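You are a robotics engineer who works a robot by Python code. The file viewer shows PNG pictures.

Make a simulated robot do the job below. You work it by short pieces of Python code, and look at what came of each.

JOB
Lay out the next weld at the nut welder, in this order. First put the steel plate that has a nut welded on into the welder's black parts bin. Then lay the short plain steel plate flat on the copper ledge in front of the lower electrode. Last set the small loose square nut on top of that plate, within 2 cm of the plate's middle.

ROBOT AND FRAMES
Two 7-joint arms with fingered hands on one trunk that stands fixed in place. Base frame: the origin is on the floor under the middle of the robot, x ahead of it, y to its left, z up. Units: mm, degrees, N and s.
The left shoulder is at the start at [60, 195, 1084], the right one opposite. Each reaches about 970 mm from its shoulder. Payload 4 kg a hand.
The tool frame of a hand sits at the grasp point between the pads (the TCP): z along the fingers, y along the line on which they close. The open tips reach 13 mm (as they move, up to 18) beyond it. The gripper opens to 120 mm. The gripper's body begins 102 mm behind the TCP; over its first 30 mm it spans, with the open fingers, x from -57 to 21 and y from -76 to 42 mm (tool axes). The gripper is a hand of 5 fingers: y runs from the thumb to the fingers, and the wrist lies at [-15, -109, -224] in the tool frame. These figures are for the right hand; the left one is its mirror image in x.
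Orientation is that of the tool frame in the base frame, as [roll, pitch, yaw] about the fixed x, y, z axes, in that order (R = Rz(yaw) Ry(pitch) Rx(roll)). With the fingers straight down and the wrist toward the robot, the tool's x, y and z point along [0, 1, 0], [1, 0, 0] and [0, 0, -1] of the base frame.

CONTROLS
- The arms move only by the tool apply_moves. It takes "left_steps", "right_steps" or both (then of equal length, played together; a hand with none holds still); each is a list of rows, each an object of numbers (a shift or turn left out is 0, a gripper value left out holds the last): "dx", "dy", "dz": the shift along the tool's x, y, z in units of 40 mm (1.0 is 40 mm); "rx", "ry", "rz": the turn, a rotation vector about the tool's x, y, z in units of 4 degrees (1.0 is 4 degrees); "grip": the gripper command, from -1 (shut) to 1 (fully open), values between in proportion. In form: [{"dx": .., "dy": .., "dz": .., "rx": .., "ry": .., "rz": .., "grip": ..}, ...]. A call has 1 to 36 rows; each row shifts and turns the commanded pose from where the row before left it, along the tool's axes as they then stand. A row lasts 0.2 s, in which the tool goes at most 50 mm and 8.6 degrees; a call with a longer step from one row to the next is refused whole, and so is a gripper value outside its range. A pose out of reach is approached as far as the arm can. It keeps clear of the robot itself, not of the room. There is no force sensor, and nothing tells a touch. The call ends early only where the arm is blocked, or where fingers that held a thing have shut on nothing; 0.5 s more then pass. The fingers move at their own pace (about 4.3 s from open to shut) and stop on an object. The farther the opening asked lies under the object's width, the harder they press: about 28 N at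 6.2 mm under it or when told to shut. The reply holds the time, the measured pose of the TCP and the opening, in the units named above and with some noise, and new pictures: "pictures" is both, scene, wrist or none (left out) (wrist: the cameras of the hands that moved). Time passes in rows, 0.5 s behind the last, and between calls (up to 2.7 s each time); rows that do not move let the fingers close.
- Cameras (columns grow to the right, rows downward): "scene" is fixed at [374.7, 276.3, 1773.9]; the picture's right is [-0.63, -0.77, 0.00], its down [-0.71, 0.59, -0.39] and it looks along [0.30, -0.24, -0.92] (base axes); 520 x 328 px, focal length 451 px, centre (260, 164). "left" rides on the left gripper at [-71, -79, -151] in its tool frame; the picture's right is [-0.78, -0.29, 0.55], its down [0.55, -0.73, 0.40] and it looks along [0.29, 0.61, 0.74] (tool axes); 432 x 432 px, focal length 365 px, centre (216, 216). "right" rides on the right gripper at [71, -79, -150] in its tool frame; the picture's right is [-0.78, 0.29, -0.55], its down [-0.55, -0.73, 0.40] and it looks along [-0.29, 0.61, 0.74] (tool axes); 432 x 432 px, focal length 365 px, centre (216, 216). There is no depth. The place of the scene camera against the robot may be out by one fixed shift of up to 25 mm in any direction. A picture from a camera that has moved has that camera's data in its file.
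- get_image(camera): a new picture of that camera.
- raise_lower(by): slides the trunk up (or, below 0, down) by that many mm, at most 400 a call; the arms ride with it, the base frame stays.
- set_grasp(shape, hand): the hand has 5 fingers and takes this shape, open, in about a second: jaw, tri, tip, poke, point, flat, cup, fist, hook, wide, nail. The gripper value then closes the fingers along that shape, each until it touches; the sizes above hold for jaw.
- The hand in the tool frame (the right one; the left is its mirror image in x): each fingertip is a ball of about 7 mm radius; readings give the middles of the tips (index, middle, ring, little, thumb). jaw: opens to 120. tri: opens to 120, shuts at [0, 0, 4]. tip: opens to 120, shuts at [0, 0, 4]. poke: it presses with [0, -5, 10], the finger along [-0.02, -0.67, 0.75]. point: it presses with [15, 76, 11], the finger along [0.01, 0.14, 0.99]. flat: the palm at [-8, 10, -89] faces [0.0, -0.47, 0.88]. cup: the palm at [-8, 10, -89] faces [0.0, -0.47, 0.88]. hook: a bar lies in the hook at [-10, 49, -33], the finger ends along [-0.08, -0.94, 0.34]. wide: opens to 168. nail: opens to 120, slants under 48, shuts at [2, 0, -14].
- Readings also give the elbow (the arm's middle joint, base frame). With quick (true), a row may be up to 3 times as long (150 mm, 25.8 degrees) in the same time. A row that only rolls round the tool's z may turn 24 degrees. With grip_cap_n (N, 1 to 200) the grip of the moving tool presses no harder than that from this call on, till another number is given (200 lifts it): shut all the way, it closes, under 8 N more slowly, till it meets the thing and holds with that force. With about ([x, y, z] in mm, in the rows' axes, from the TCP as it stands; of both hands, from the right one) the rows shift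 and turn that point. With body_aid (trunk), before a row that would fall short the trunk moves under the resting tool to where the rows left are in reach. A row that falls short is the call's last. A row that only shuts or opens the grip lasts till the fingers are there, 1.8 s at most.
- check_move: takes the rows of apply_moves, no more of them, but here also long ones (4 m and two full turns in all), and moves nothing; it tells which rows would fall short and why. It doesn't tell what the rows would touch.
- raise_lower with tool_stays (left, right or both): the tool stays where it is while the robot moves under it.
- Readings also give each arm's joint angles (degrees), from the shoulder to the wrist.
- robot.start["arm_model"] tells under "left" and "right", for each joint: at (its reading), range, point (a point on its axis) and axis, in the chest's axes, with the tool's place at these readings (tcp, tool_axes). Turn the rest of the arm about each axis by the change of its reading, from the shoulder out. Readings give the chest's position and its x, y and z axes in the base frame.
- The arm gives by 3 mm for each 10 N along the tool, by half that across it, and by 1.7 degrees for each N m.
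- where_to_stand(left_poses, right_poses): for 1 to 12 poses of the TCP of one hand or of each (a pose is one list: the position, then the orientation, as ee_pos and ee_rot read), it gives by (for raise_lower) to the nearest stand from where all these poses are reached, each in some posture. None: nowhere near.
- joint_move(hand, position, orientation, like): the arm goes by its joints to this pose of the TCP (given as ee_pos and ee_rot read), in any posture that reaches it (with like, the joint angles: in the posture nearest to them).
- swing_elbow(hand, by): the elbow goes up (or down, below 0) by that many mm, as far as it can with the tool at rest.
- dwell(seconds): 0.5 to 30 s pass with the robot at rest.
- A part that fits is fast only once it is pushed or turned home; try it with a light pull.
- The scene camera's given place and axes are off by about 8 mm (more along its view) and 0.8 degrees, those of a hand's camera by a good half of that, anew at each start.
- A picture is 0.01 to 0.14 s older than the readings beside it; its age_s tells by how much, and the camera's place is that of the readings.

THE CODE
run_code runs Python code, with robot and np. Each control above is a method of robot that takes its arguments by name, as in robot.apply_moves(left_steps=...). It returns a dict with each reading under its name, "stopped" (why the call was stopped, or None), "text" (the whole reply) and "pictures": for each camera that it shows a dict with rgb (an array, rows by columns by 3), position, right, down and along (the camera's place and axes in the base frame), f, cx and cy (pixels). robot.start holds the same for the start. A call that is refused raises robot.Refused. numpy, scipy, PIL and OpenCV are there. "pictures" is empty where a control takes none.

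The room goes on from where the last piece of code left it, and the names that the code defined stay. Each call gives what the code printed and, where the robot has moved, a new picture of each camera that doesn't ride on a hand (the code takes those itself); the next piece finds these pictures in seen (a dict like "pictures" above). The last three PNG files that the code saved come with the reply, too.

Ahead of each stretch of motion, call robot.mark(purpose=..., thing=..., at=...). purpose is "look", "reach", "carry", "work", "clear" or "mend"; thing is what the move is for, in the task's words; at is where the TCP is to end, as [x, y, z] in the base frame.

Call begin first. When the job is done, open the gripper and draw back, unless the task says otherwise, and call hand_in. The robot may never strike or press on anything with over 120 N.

Request:
begin()

```text
The code runs in /workdir/runs/start0.
time_s: 0.0
left_ee_pos: [408.4, 271.5, 1258.2]
left_ee_rot: [-179.8, 0.0, 90.0]
left_opening: 119.7
left_shape: jaw
left_fingertips: [[-6.1, 66.8, 5.2], [10.5, 67.7, 5.3], [28.7, 68.4, 0.1], [43.5, 68.5, -18.5], [0.0, -67.2, 2.3]]
left_joint angles: [14.5, -26.3, 25.5, 112.5, -14.4, 57.9, 9.2]
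left_elbow: [-58.0, 264.7, 1410.8]
right_ee_pos: [623.7, -87.4, 1194.0]
right_ee_rot: [-179.9, 0.0, 90.0]
right_opening: 119.9
right_shape: jaw
right_fingertips: [[6.5, 67.3, 5.3], [-10.4, 67.8, 4.6], [-28.6, 68.4, 0.0], [-43.1, 69.1, -17.6], [0.4, -67.6, 2.3]]
right_joint angles: [-29.9, 16.1, -0.7, 93.9, -42.8, 51.3, 44.6]
right_elbow: [176.5, -245.6, 1414.9]
trunk travel left (down, up): [-506.0, 84.0]
chest position: [1.5, 0.6, 1082.5]
chest axes: [[1.0, -0.0002, -0.001], [0.0002, 1.0, -0.0003], [0.001, 0.0003, 1.0]]
at 0 s; pictures: scene
```

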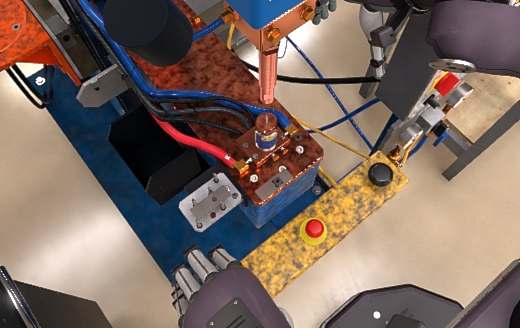

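```python
from PIL import Image
import json
print(robot.start.keys())
print(robot.start['arm_model'])
pics={}
for c in ['scene','left','right']:
    r=robot.get_image(camera=c)
    p=r['pictures'][c]; pics[c]=p
    print(c,{k:v for k,v in p.items() if k!='rgb'})
    im=Image.fromarray(p['rgb']); s=3 if c=='scene' else 2
    im.resize((im.width*s,im.height*s),Image.LANCZOS).save(c+'.png')
print(r['text'])
```

```text
dict_keys(['stopped', 'text', 'time_s', 'left_ee_pos', 'left_ee_rot', 'left_opening', 'left_shape', 'left_fingertips', 'left_joint angles', 'left_elbow', 'right_ee_pos', 'right_ee_rot', 'right_opening', 'right_shape', 'right_fingertips', 'right_joint angles', 'right_elbow', 'trunk travel left (down, up)', 'chest position', 'chest axes', 'pictures', 'arm_model'])
{'left': {'at': [14.53, -26.34, 25.48, 112.49, -14.41, 57.89, 9.22], 'range': [[-129.0, 129.0], [-84.0, 118.0], [-147.0, 147.0], [2.0, 147.0], [-164.0, 164.0], [-115.0, 115.0], [-172.0, 172.0]], 'point': [[59.1, 137.3, -155.7], [58.9, 194.3, 0.4], [13.4, 215.7, 93.4], [-59.2, 263.2, 327.3], [50.4, 254.0, 373.4], [296.2, 285.3, 398.8], [338.4, 285.3, 343.0]], 'axis': [[-0.001, 0.3426, 0.9395], [-0.2505, 0.9094, -0.3319], [0.4305, -0.2024, -0.8796], [0.1469, 0.9772, -0.153], [-0.9875, 0.1359, -0.0797], [0.128, 0.987, 0.0969], [-0.6026, -0.0002, 0.798]], 'slides': [False, False, False, False, False, False, False], 'tcp': [405.1, 270.4, 175.3], 'tool_axes': [[0.0002, 1.0, 0.0004], [1.0, -0.0002, 0.001], [0.001, 0.0004, -1.0]]}, 'right': {'at': [-29.91, 16.12, -0.7, 93.94, -42.83, 51.28, 44.59], 'range': [[-129.0, 129.0], [-84.0, 118.0], [-147.0, 147.0], [2.0, 147.0], [-164.0, 164.0], [-115.0, 115.0], [-172.0, 172.0]], 'point': [[59.1, -138.0, -155.8], [58.9, -195.0, 0.3], [84.2, -216.1, 100.7], [174.9, -245.2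, 331.3], [279.0, -189.3, 348.1], [512.7, -103.8, 336.1], [554.8, -103.8, 280.2]], 'axis': [[0.001, 0.3432, -0.9393], [-0.499, 0.8142, 0.297], [0.2397, -0.1997, 0.9501], [-0.4887, 0.8208, 0.2958], [0.8204, 0.5477, -0.1642], [-0.5601, 0.7124, -0.4229], [0.6026, 0.0001, -0.798]], 'slides': [False, False, False, False, False, False, False], 'tcp': [621.5, -88.8, 112.5], 'tool_axes': [[0.0002, 1.0, 0.0003], [1.0, -0.0002, 0.001], [0.001, 0.0003, -1.0]]}}
scene {'position': array([ 374.7,  276.3, 1773.9]), 'right': array([-0.6344, -0.773 ,  0.    ]), 'down': array([-0.7132,  0.5853, -0.3858]), 'along': array([ 0.2982, -0.2447, -0.9226]), 'f': 450.6, 'cx': 260.0, 'cy': 164.0, 'age_s': 0.103}
left {'position': array([ 328.7,  200.3, 1408.2]), 'right': array([-0.2917, -0.7847, -0.5469]), 'down': array([-0.735 ,  0.5499, -0.3968]), 'along': array([ 0.612 ,  0.2863, -0.7372]), 'f': 365.4, 'cx': 216.0, 'cy': 216.0, 'age_s': 0.129}
right {'position': array([ 545.6,  -18.4, 1344.2]), 'right': array([ 0.2913, -0.785 ,  0.5466]), 'down': array([-0.737 , -0.5486, -0.395 ]), 'along': array([ 0.61  , -0.2877, -0.7383]), 'f': 365.4, 'cx': 216.0, 'cy': 216.0, 'age_s': 0.123}
taken
at 0 s; pictures: scene.png, left.png, right.png
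```

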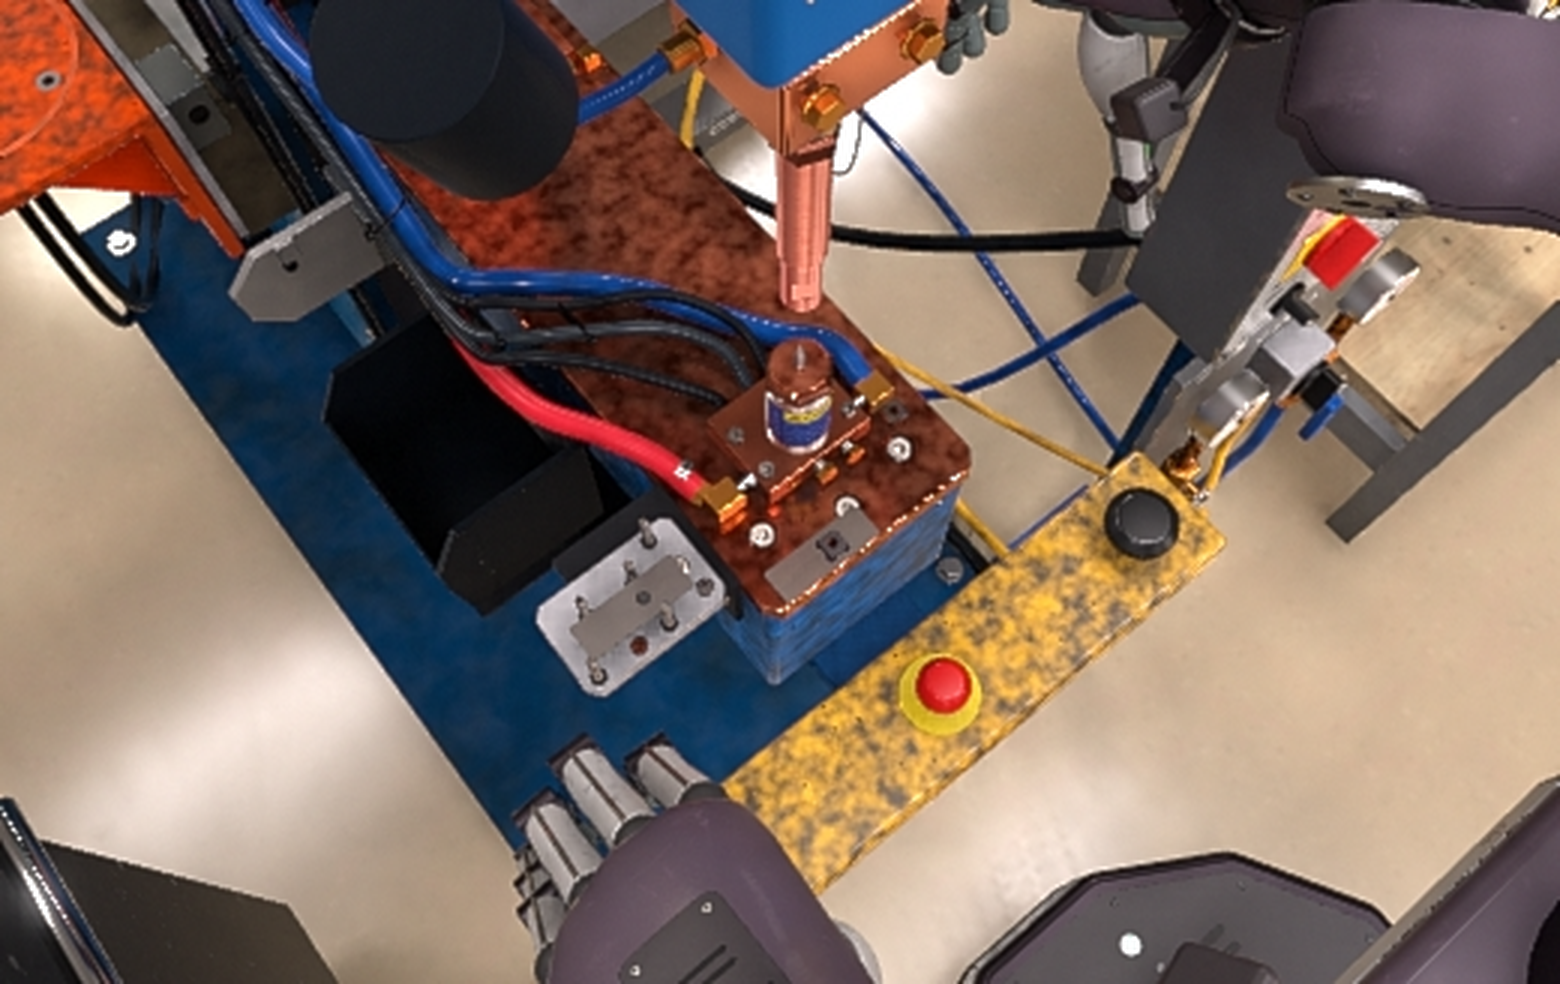

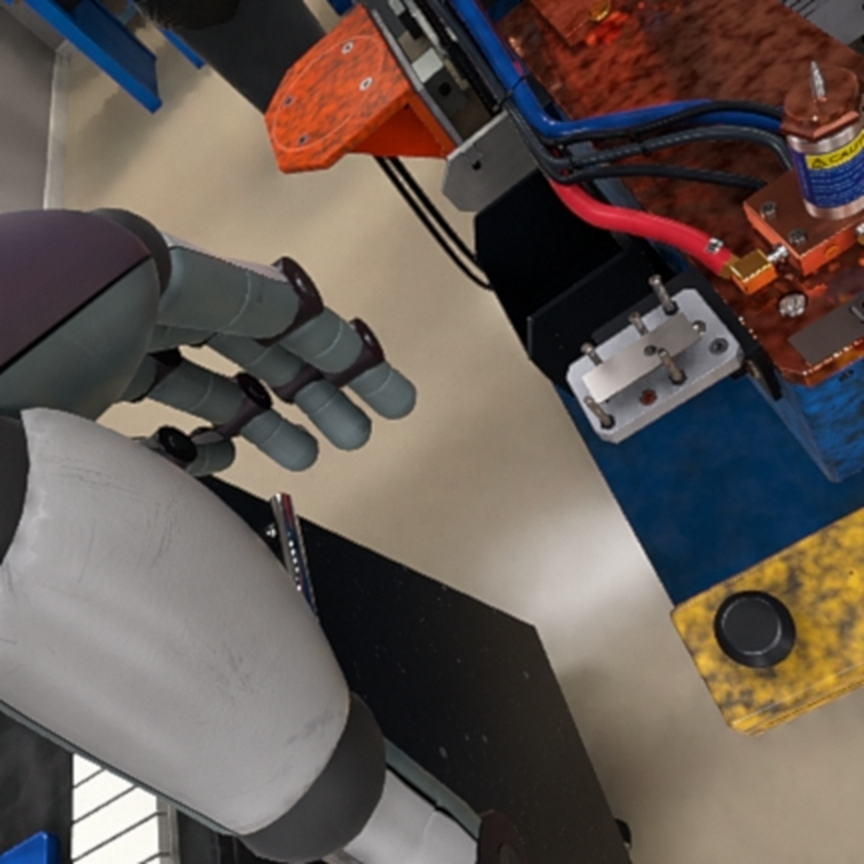

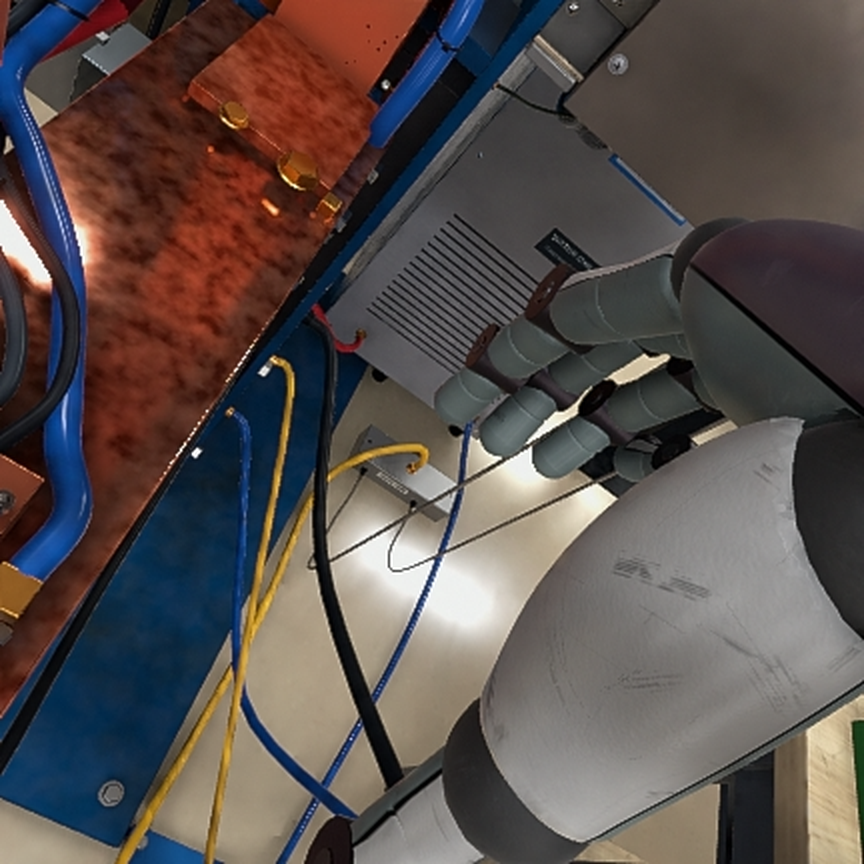

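```python
import cv2
from scipy.spatial.transform import Rotation as Rot
def grab(c,n=6):
    ims=[]
    for i in range(n):
        p=robot.get_image(camera=c)['pictures'][c]; ims.append(p['rgb'].astype(float))
    p=dict(p); p['rgb']=np.clip(np.mean(ims,0),0,255).astype(np.uint8); return p
def crop(p,x0,y0,x1,y1,s,name,gamma=1.0,grid=10,marks=None):
    a=p['rgb'][y0:y1,x0:x1]
    a=(255*(a/255.)**gamma).astype(np.uint8)
    a=np.array(Image.fromarray(a).resize(((x1-x0)*s,(y1-y0)*s),Image.BICUBIC))
    a=np.ascontiguousarray(a)
    if grid:
        for x in range((x0+grid-1)//grid*grid,x1,grid):
            X=int((x-x0)*s); cv2.line(a,(X,0),(X,8),(0,255,0),1); cv2.putText(a,str(x),(X+2,20),0,0.4,(0,255,0),1)
        for y in range((y0+grid-1)//grid*grid,y1,grid):
            Y=int((y-y0)*s); cv2.line(a,(0,Y),(8,Y),(0,255,0),1); cv2.putText(a,str(y),(10,Y+4),0,0.4,(0,255,0),1)
    if marks is not None:
        for m in marks:
            cv2.drawMarker(a,(int((m[0]-x0)*s),int((m[1]-y0)*s)),(0,255,255),cv2.MARKER_CROSS,10,1)
    Image.fromarray(a).save(name)
def ray(p,u,v):
    d=p['along']+p['right']*(u-p['cx'])/p['f']+p['down']*(v-p['cy'])/p['f']; return np.array(p['position']),d/np.linalg.norm(d)
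def onz(p,u,v,z):
    o,d=ray(p,u,v); return o+d*(z-o[2])/d[2]
def proj(p,X):
    d=np.array(X)-p['position']; z=d@p['along']; return np.array([p['cx']+p['f']*(d@p['right'])/z,p['cy']+p['f']*(d@p['down'])/z])
def tri(*obs):
    A=np.zeros((3,3));b=np.zeros(3);rs=[]
    for p,u,v in obs:
        o,d=ray(p,u,v);M=np.eye(3)-np.outer(d,d);A+=M;b+=M@o;rs.append((o,M))
    X=np.linalg.solve(A,b);return X,[float(np.linalg.norm(M@(X-o))) for o,M in rs]
S0=grab('scene');L0=grab('left');R0=grab('right')
crop(S0,230,100,335,215,10,'a.png',0.8)
crop(S0,165,155,260,245,11,'b.png',0.8)
crop(L0,270,110,432,235,8,'c.png',0.8)
```

```text
at 0 s; pictures: a.png, b.png, c.png
```

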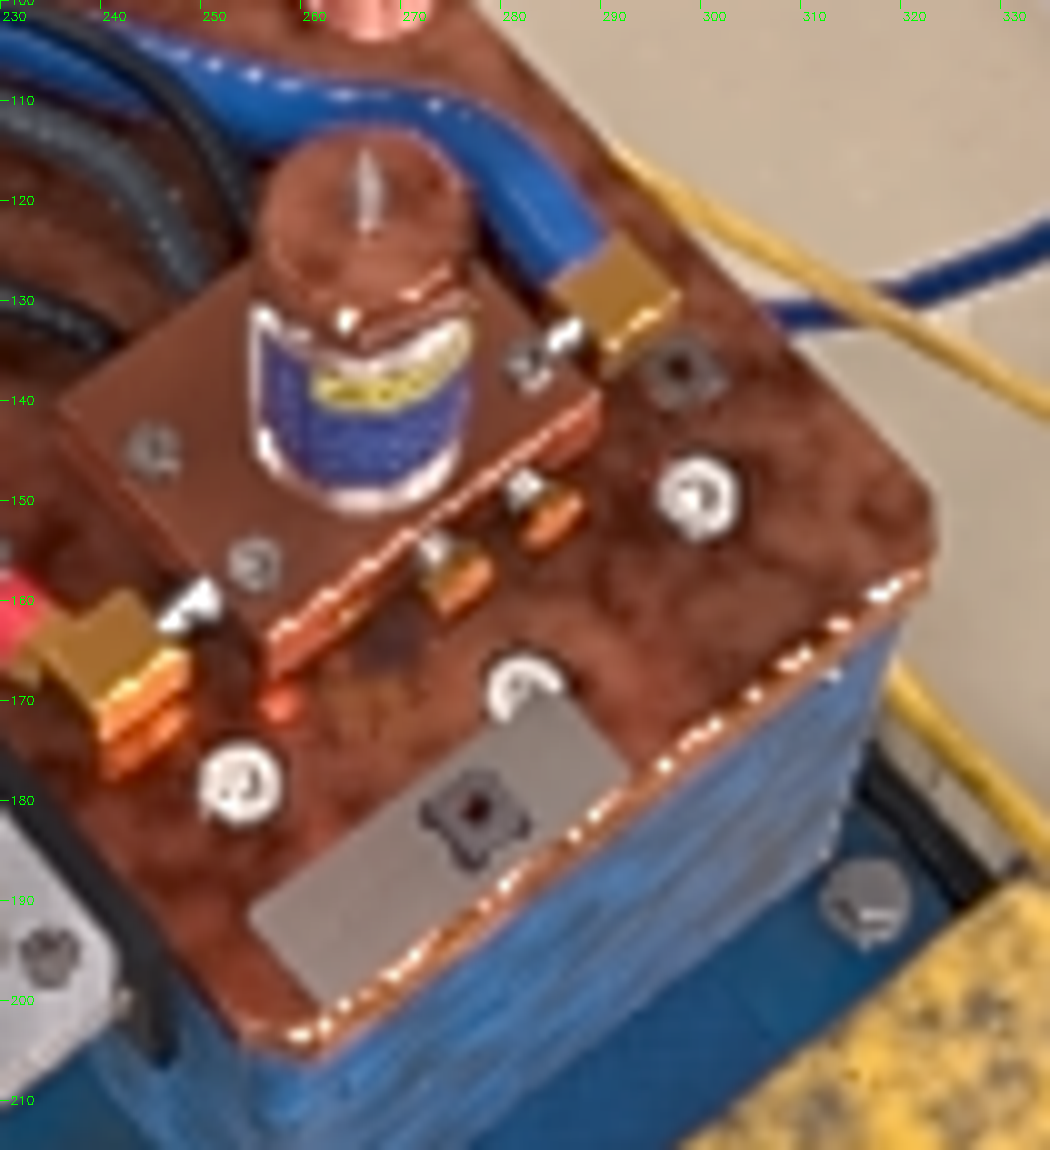

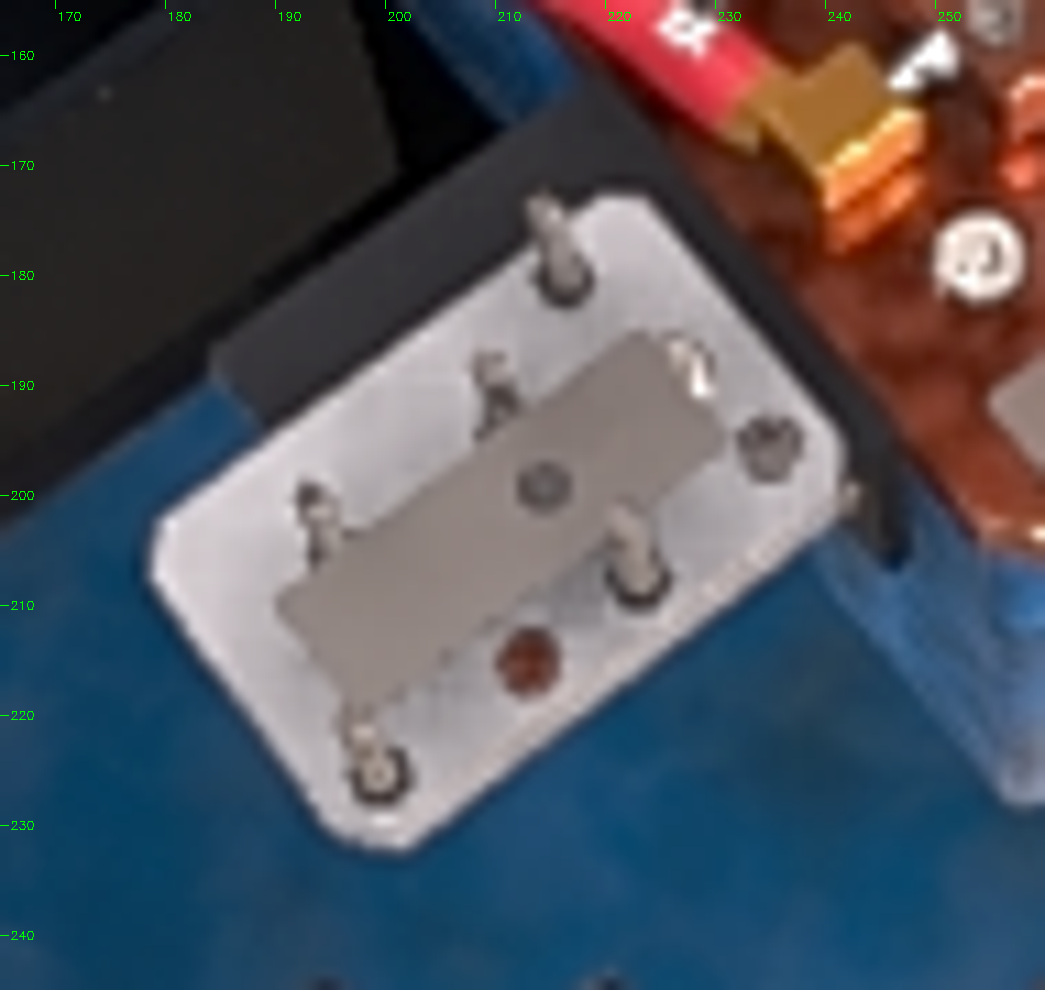

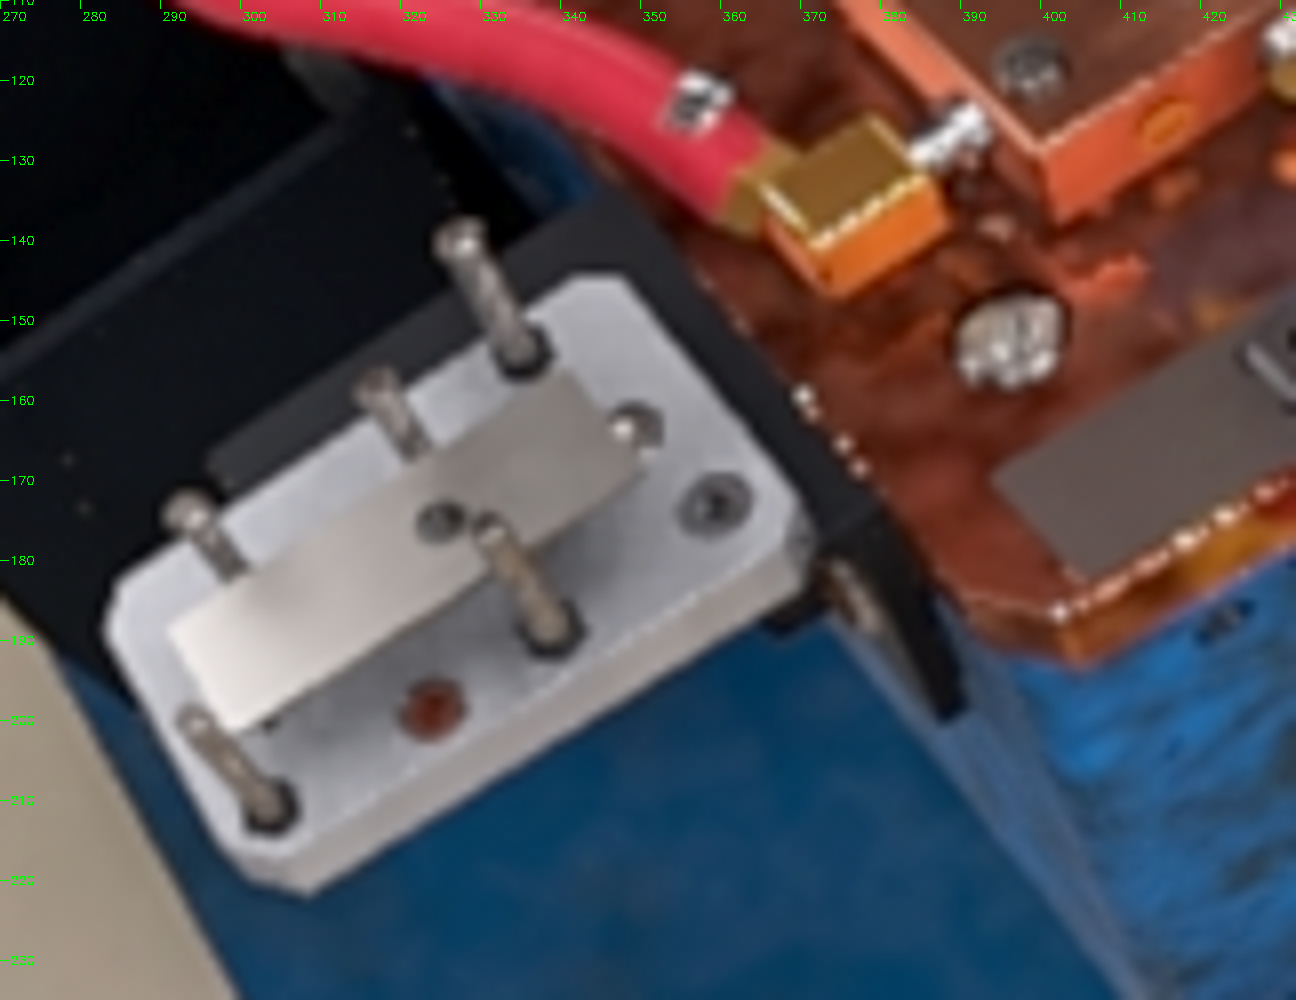

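```python
def A_(x,y): return (230+x/10,100+y/10)
def B_(x,y): return (165+x/11,155+y/11)
def C_(x,y): return (270+x/8,110+y/8)
F={'boltL':(A_(240,785),C_(1010,340)),
'wp_farL':(A_(246,912),C_(992,478)),
'wp_nearL':(A_(320,1003),C_(1082,583)),
'blockcorner':(A_(268,640),C_(1040,152)),
'blockscrew':(A_(254,564),C_(1030,68)),
'brassfar':(A_(128,590),C_(873,115)),
'red':(B_(528,661),C_(433,710)),
'screw':(B_(770,447),C_(717,506)),
'hole':(B_(544,487),C_(440,521)),
'pp_farL':(B_(274,602),C_(167,629)),
'pp_farR':(B_(642,328),C_(566,370)),
'pp_nearR':(B_(730,442),C_(648,468)),
'pin1top':(B_(541,207),C_(460,238)),
'pin1base':(B_(565,280),C_(522,352)),
'pin2top':(B_(624,518),C_(490,530)),
'pin2base':(B_(638,580),C_(551,629)),
'pin3top':(B_(357,720),C_(197,720)),
'pin3base':(B_(380,774),C_(269,805)),
'pin4top':(B_(312,494),C_(190,512)),
'pin5top':(B_(489,366),C_(378,389)),
'electip':(A_(366,152),(814/2,63/2)),
}
for k,(s,l) in F.items():
    X,e=tri((S0,*s),(L0,*l)); print(k,X.round(1),np.round(e,1))
crop(S0,295,0,420,100,9,'a.png',0.8)
crop(R0,0,150,120,400,5,'b.png',0.8)
crop(S0,90,70,230,220,8,'c.png',0.45)
st=robot.start
def RT(r,h): return Rot.from_euler('xyz',r[h+'_ee_rot'],degrees=True).as_matrix(),np.array(r[h+'_ee_pos'])
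for h,c in (('left',L0),('right',R0)):
    R,t=RT(st,h)
    for f in st[h+'_fingertips']:
        X=t+R@np.array(f); print(h,X.round(1),proj(S0,X).round(1),proj(c,X).round(1))
```

```text
boltL [625.1  94.2 944.5] [8.9 8.9]
wp_farL [602.1 111.3 949.2] [9.3 9.3]
wp_nearL [580.2 110.7 943.3] [9.3 9.3]
blockcorner [639.7  75.4 964.3] [8.7 8.7]
blockscrew [653.3  67.9 966.6] [8.7 8.7]
brassfar [664.   90.3 966.7] [8.7 8.7]
red [602.1 205.3 985.8] [9.3 9.3]
screw [610.4 150.2 975.7] [9.1 9.1]
hole [ 619.2  187.4 1004.2] [9. 9.]
pp_farL [ 628.2  233.1 1010.6] [9.2 9.2]
pp_farR [633.5 157.5 998.7] [8.9 8.9]
pp_nearR [608.9 157.6 997.7] [8.2 8.2]
pin1top [ 655.6  159.6 1015. ] [8.4 8.4]
pin1base [654.1 159.8 982.4] [9.1 9.1]
pin2top [ 602.7  182.4 1017.9] [8.9 8.9]
pin2base [602.3 182.9 985.7] [9.1 9.1]
pin3top [ 599.4  235.1 1025.2] [9.1 9.1]
pin3base [599.2 235.6 994. ] [9.2 9.2]
pin4top [ 634.7  218.8 1024.1] [9. 9.]
pin5top [ 636.6  183.7 1019.4] [8.8 8.8]
electip [ 666.1   29.9 1074.5] [7. 7.]
left [ 475.2  265.4 1252.8] [211.4 272. ] [201.6 199.3]
left [ 476.1  282.  1252.7] [199.2 280.8] [180.7 213.3]
left [ 476.8  300.2 1257.9] [185.1 290.2] [153.5 225.1]
left [ 477.   315.  1276.5] [171. 297.] [114.7 226.6]
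left [ 341.2  271.5 1256.1] [284.  376.2] [277.7 451.5]
right [ 691.   -80.9 1188.6] [307.1  33.6] [226.5 197.2]
right [ 691.5  -97.8 1189.3] [314.8  27.7] [248.5 211.5]
right [ 692.1 -116.  1193.9] [323.3  19.8] [275.4 223.9]
right [ 692.8 -130.5 1211.5] [331.2   7.3] [312.9 225. ]
right [ 556.1  -87.  1191.8] [369.8  86.2] [146.5 453.4]
at 0 s; pictures: a.png, b.png, c.png
```

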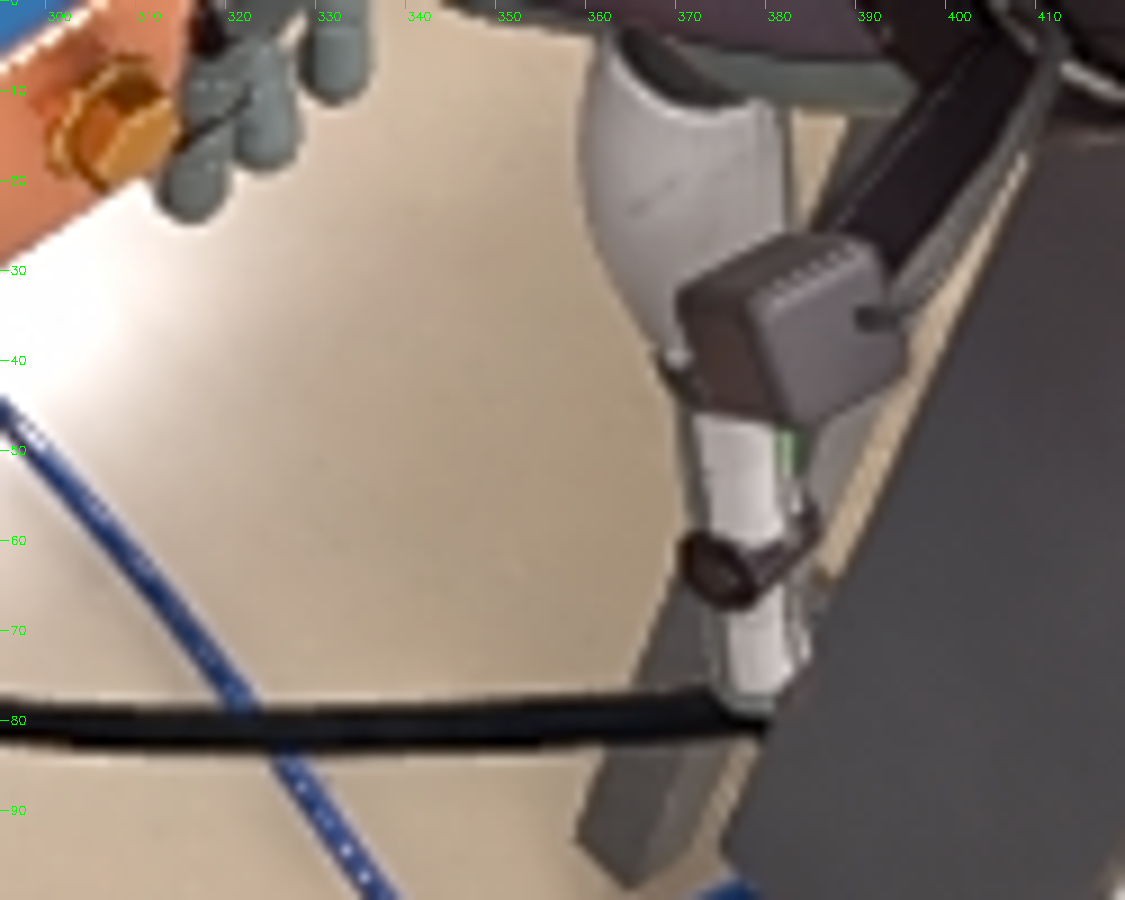

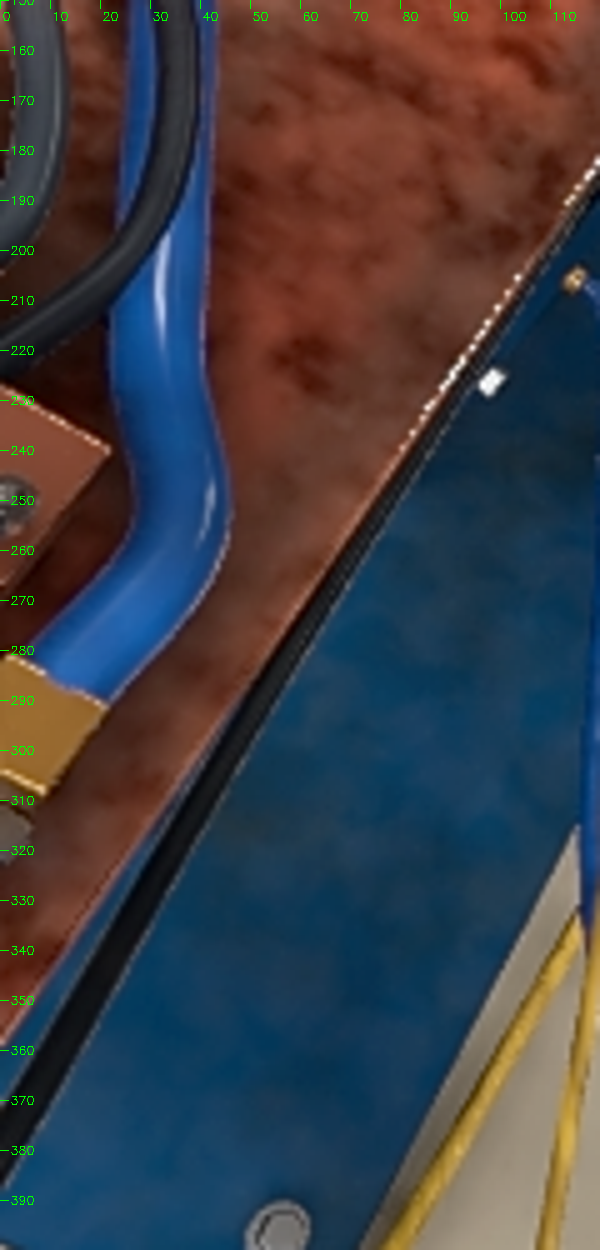

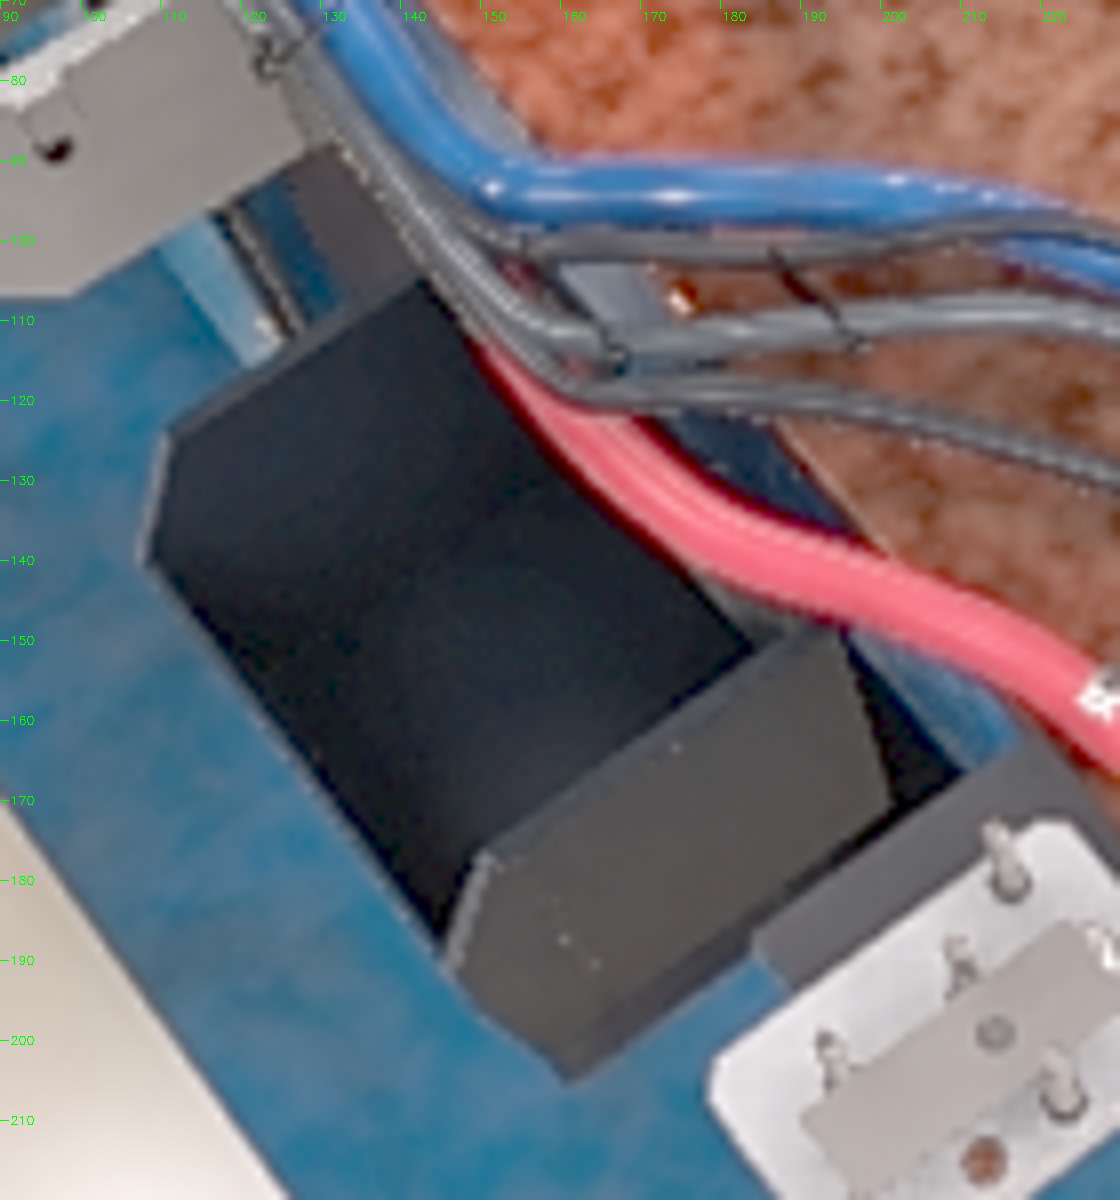

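```python
def tipsW(r,h):
    R,t=RT(r,h); return np.array([t+R@np.array(f) for f in r[h+'_fingertips']])
crop(L0,90,160,220,250,9,'a.png',0.8,marks=[proj(L0,X) for X in tipsW(st,'left')])
crop(R0,205,160,335,250,9,'b.png',0.8,marks=[proj(R0,X) for X in tipsW(st,'right')])
crop(L0,200,0,432,200,6,'c.png',0.5)
for h,c in (('left',L0),('right',R0)):
    R,t=RT(st,h); print(R.T@(c['position']-t),R.T@c['right'],R.T@c['down'],R.T@c['along'])
r=robot.get_image(camera='left');print(r.keys())
```

```text
[ -71.2         -80.22311215 -149.72088123] [-0.7847     -0.28978919  0.54791489] [ 0.5499     -0.73361043  0.39936321] [0.2863     0.61456958 0.73505923]
[  69.          -78.36202937 -150.06346109] [-0.785       0.29034556 -0.54710758] [-0.5486     -0.73630947  0.39628571] [-0.2877      0.61128765  0.73723423]
dict_keys(['stopped', 'text', 'taken', 'pictures'])
at 0 s; pictures: a.png, b.png, c.png
```

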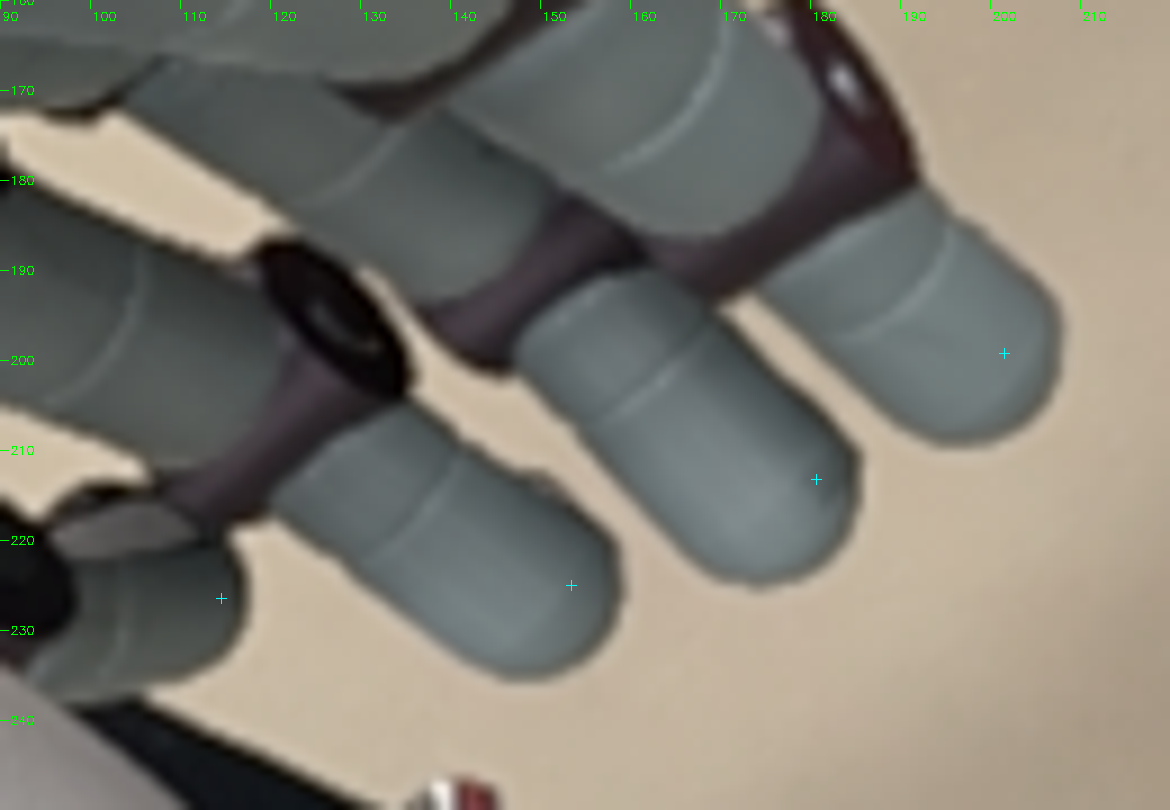

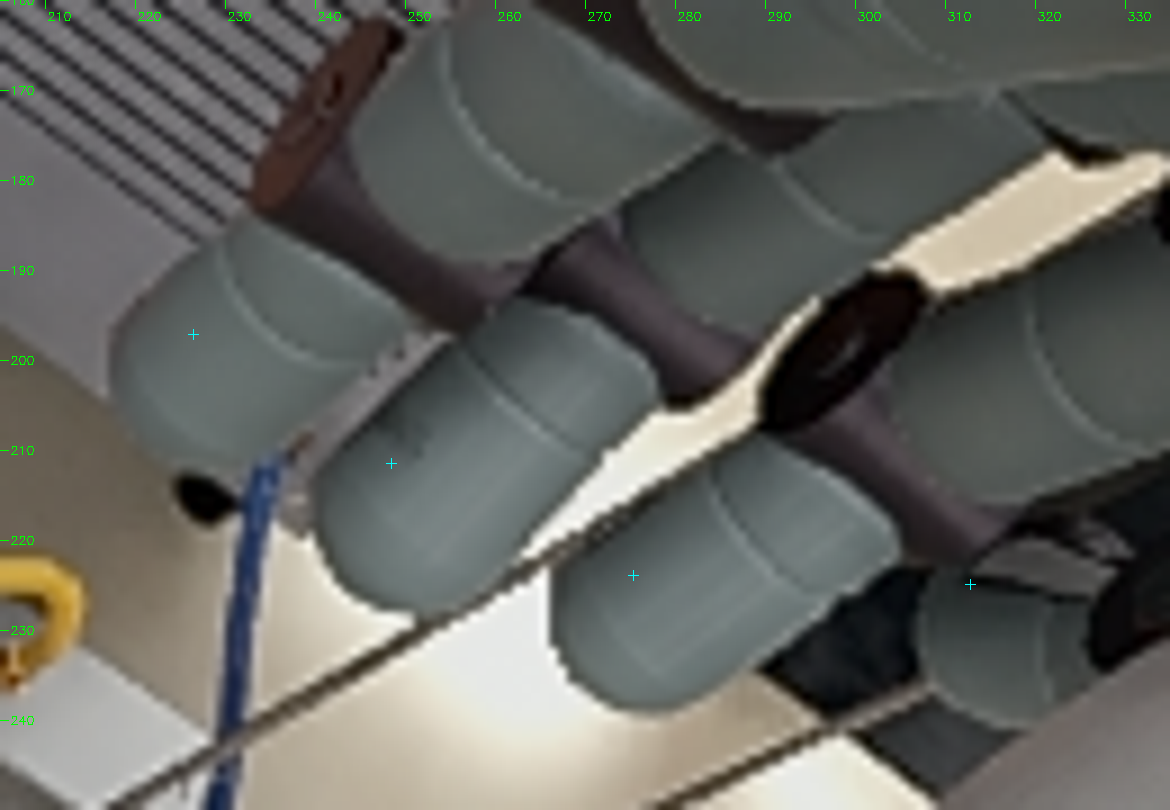

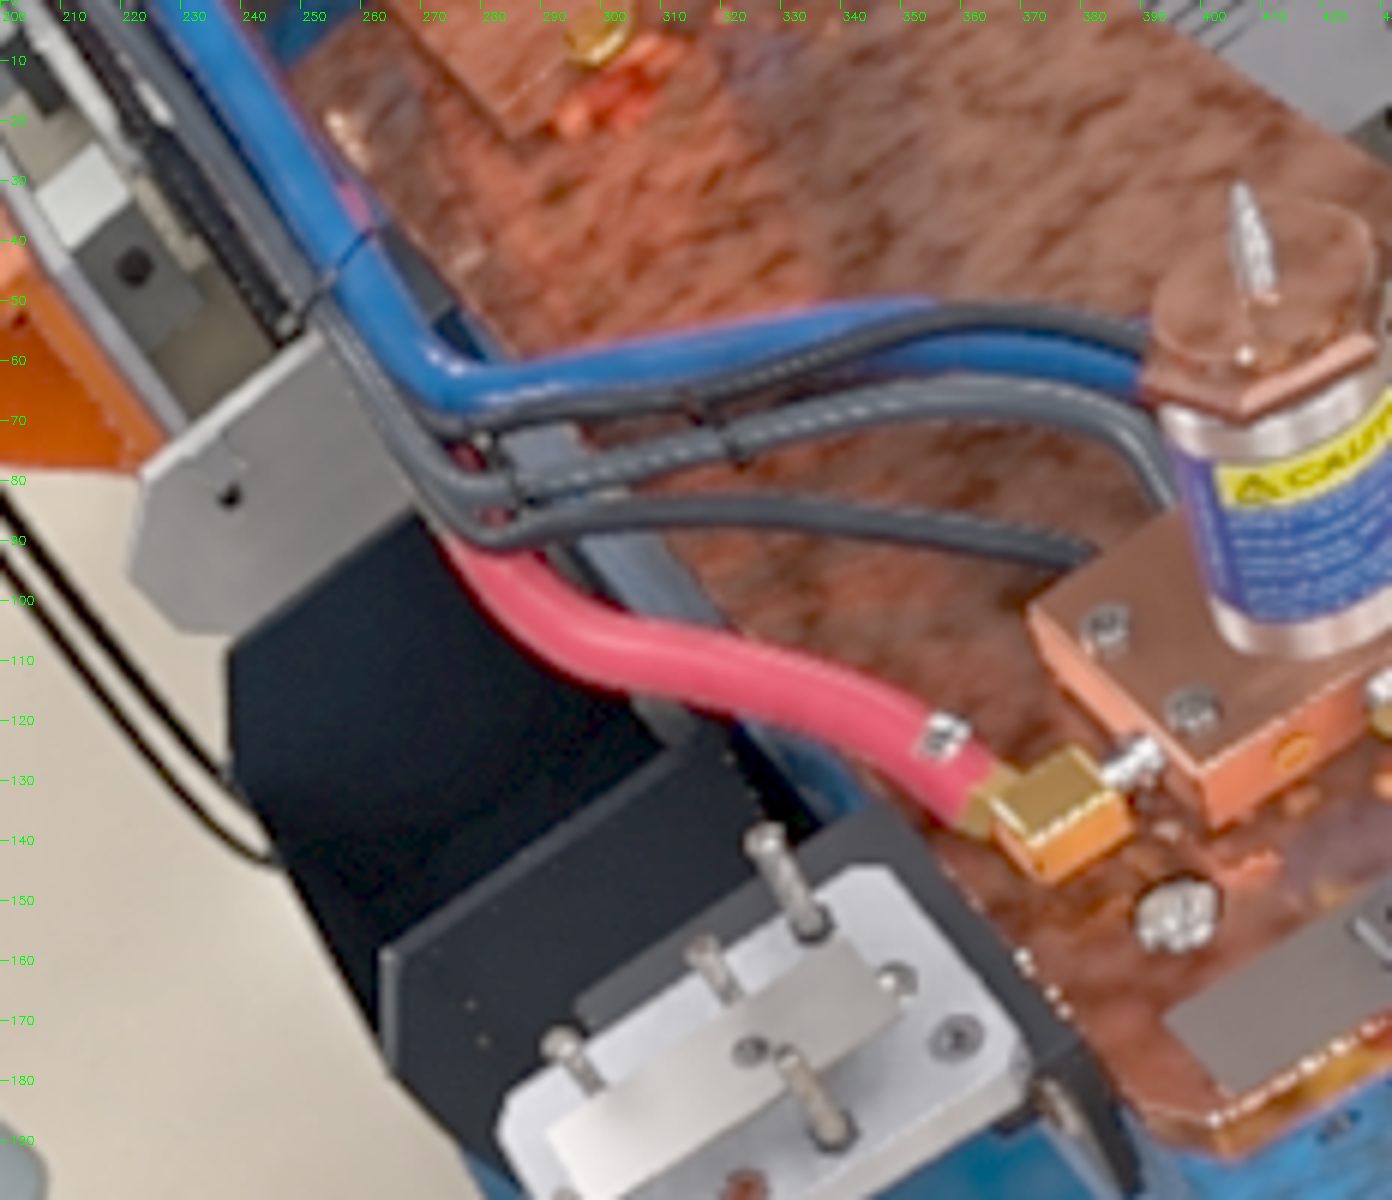

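```python
from scipy.optimize import least_squares
def D_(x,y): return (90+x/8,70+y/8)
def E_(x,y): return (200+x/6,y/6)
IM={'S0':(S0,'scene'),'L0':(L0,'left'),'R0':(R0,'right')}
OBS={}
def add(name,im,uv,s=0.5): OBS.setdefault(name,{})[im]=(uv[0],uv[1],s)
for k,(s,l) in F.items(): add(k,'S0',s);add(k,'L0',l)
add('bin_nearTopL','S0',D_(486,857));add('bin_nearTopL','L0',E_(388,956))
add('bin_nearLowL','S0',D_(449,968),1);add('bin_nearLowL','L0',E_(390,1072),1)
add('bin_farTopL','S0',D_(168,432),1);add('bin_farTopL','L0',E_(228,655),1)
add('bin_farLowL','S0',D_(143,560),1);add('bin_farLowL','L0',E_(228,775),1)
add('bin_nearInR','S0',D_(755,648),1);add('bin_nearInR','L0',E_(668,748),1)
add('brk_hole','S0',D_(54,151));add('brk_hole','L0',E_(231,496))
add('clamp','S0',B_(690,25),1);add('clamp','L0',C_(697,100),1)
add('blockfarL','S0',A_(58,405));add('blockfarL','L0',E_(1028,606))
add('blockscrew2','S0',A_(153,449));add('blockscrew2','L0',E_(1107,627))
add('orscrew','S0',(48/3,79/3),1);add('orscrew','L0',(366/2,84/2),1)
add('basebolt','S0',A_(866,898));add('basebolt','R0',(56,395.5))
add('brassR_far','S0',A_(622,228));add('brassR_far','R0',(21.8,291.2))
add('brassR_near','S0',A_(682,292));add('brassR_near','R0',(9,309))
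add('backcorner','L0',E_(506,138),1.5);add('backcorner','R0',(188/2,96/2),1.5)
KNOWN=[]
tl=tipsW(st,'left');tr=tipsW(st,'right')
for X,uv in zip(tl,[(196.3,198),(174.3,214),(147.8,224.5)]): KNOWN.append(('L0',X,uv,4))
for X,uv in zip(tr,[(228.5,201.5),(251,216.5),(277.3,228)]): KNOWN.append(('R0',X,uv,4))
for X,uv in zip(tr[[0,1,2,4]],[(316.2,20.8),(324.2,15.2),(332.2,7.7),(378,75.5)]): KNOWN.append(('S0',X,uv,1.2))
LEVEL=[]
def camfix(p,q):
    B=np.array([p['right'],p['down'],p['along']]).T
    B2=B@Rot.from_rotvec(np.radians(q[3:6])).as_matrix()
    o=dict(p);o['position']=np.array(p['position'])+B@q[:3];o['right'],o['down'],o['along']=B2.T;return o
CI={'scene':0,'left':1,'right':2}
def BA(verbose=True):
    global Q,PT,CAM
    names=[k for k in OBS if len(OBS[k])>1]; ims=list(IM)
    X0=[tri(*[(IM[i][0],o[0],o[1]) for i,o in OBS[k].items()])[0] for k in names]
    n0=18+6*len(ims)
    def cams(x):
        q=x[:18].reshape(3,6);e=x[18:n0].reshape(-1,6)
        return {i:camfix(IM[i][0],q[CI[IM[i][1]]]+e[j]) for j,i in enumerate(ims)}
    def res(x):
        q=x[:18].reshape(3,6);e=x[18:n0].reshape(-1,6);P=dict(zip(names,x[n0:].reshape(-1,3)));C=cams(x)
        r=[q[0]/[13,13,14,.5,.5,.5],q[1]/[2.5,2.5,3.5,.3,.3,.3],q[2]/[2.5,2.5,3.5,.3,.3,.3],(e/[.4,.4,.4,.07,.07,.07]).ravel()]
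        for k in names:
            for i,o in OBS[k].items(): r.append((proj(C[i],P[k])-o[:2])/o[2])
        for i,X,uv,s in KNOWN: r.append((proj(C[i],X)-uv)/s)
        for g,s in LEVEL:
            z=np.array([P[k][2] for k in g if k in P]); r.append((z-z.mean())/s)
        return np.concatenate(r)
    s=least_squares(res,np.r_[np.zeros(n0),np.ravel(X0)],loss='soft_l1',f_scale=2)
    Q=s.x[:18].reshape(3,6);PT=dict(zip(names,s.x[n0:].reshape(-1,3)));CAM=cams(s.x)
    sd=np.sqrt(np.diag(np.linalg.inv(s.jac.T@s.jac)))
    print('cost',s.cost);print(Q.round(2));print(sd[:18].reshape(3,6).round(2))
    if verbose:
        for j,k in enumerate(names): print(k,PT[k].round(1),sd[n0+3*j:n0+3*j+3].round(1),{i:round(float(np.linalg.norm(proj(CAM[i],PT[k])-o[:2])),1) for i,o in OBS[k].items()})
np.set_printoptions(suppress=True,linewidth=160)
BA()
```

```text
cost 13.646887907905672
[[-8.22  9.44  6.94 -0.59 -0.19 -0.24]
 [ 1.85 -0.51  6.36 -0.28 -0.06 -0.22]
 [-0.62 -2.58  2.66  0.12  0.04  0.09]]
[[3.42 5.24 3.59 0.39 0.26 0.28]
 [1.57 1.49 2.57 0.26 0.24 0.27]
 [1.54 1.43 3.   0.25 0.27 0.29]]
boltL [614.  109.1 958.1] [3.3 1.8 7.3] {'S0': 0.0, 'L0': 0.0}
wp_farL [592.7 125.  960.5] [3.2 1.7 7.3] {'S0': 0.3, 'L0': 0.2}
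wp_nearL [571.3 124.5 955.4] [3.1 1.8 7.6] {'S0': 0.2, 'L0': 0.1}
blockcorner [627.1  91.6 979. ] [3.3 1.8 6.9] {'S0': 0.1, 'L0': 0.1}
blockscrew [640.1  84.5 981.4] [3.4 1.9 6.8] {'S0': 0.2, 'L0': 0.1}
brassfar [651.9 105.3 978.5] [3.5 1.7 6.8] {'S0': 0.0, 'L0': 0.0}
red [598.6 215.2 982.4] [3.3 1.6 6.5] {'S0': 0.1, 'L0': 0.1}
screw [603.3 161.7 980.4] [3.2 1.5 6.7] {'S0': 0.0, 'L0': 0.0}
hole [ 614.   197.7 1003.9] [3.3 1.5 6.1] {'S0': 0.0, 'L0': 0.0}
pp_farL [ 625.2  242.8 1005.5] [3.5 1.7 6. ] {'S0': 0.1, 'L0': 0.1}
pp_farR [ 626.1  168.8 1002.2] [3.3 1.5 6.2] {'S0': 0.0, 'L0': 0.0}
pp_nearR [ 602.2  168.5 1001.5] [3.3 1.5 6.4] {'S0': 0.6, 'L0': 0.4}
pin1top [ 647.7  170.8 1018.2] [3.5 1.4 6. ] {'S0': 0.3, 'L0': 0.2}
pin1base [646.4 171.2 985.8] [3.6 1.5 6.5] {'S0': 0.1, 'L0': 0.0}
pin2top [ 597.6  192.6 1017.9] [3.1 1.4 5.9] {'S0': 0.0, 'L0': 0.0}
pin2base [597.4 193.1 985.5] [3.2 1.5 6.5] {'S0': 0.0, 'L0': 0.0}
pin3top [ 597.3  244.6 1018.9] [3.3 1.7 5.8] {'S0': 0.1, 'L0': 0.1}
pin3base [597.3 245.2 987. ] [3.3 1.8 6.4] {'S0': 0.1, 'L0': 0.1}
pin4top [ 630.7  228.6 1020.8] [3.5 1.6 5.8] {'S0': 0.0, 'L0': 0.0}
pin5top [ 630.6  194.1 1019.8] [3.4 1.4 5.9] {'S0': 0.1, 'L0': 0.1}
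electip [ 651.9   48.2 1085.8] [3.1 1.9 5.1] {'S0': 0.3, 'L0': 0.2}
bin_nearTopL [742.1 260.3 954.1] [4.8 2.  7.1] {'S0': 0.2, 'L0': 0.2}
bin_nearLowL [742.3 282.2 912.7] [ 6.4  2.6 10. ] {'S0': 0.0, 'L0': 0.0}
bin_farTopL [891.5 258.  948.4] [8.2 2.5 9.4] {'S0': 0.0, 'L0': 0.0}
bin_farLowL [885.5 281.8 914. ] [ 8.5  2.8 10.2] {'S0': 0.0, 'L0': 0.0}
bin_nearInR [752.2 172.4 944.4] [ 7.8  2.4 10.9] {'S0': 2.3, 'L0': 1.5}
brk_hole [1012.   234.3  906.6] [9.1 2.5 9.5] {'S0': 0.2, 'L0': 0.2}
clamp [670.6 125.3 984.6] [5.2 2.1 8.6] {'S0': 0.6, 'L0': 0.4}
blockfarL [688.9  93.2 983. ] [3.9 1.8 6.8] {'S0': 0.1, 'L0': 0.1}
blockscrew2 [669.6  85.3 984.5] [3.7 1.9 6.8] {'S0': 0.1, 'L0': 0.1}
orscrew [1241.3  293.   941.2] [15.6  3.6 11.7] {'S0': 0.3, 'L0': 0.3}
basebolt [ 681.9 -246.1   79.7] [ 9.7 16.3 66.2] {'S0': 0.1, 'R0': 0.1}
brassR_far [645.8 -11.6 992.6] [2.8 2.  6.8] {'S0': 0.2, 'R0': 0.1}
brassR_near [628.5 -11.6 992.7] [2.6 2.  6.8] {'S0': 0.1, 'R0': 0.0}
backcorner [988.   99.6 964. ] [10.6  2.5  8.7] {'L0': 0.1, 'R0': 0.1}
at 0 s; pictures: none, as the robot has not moved
```

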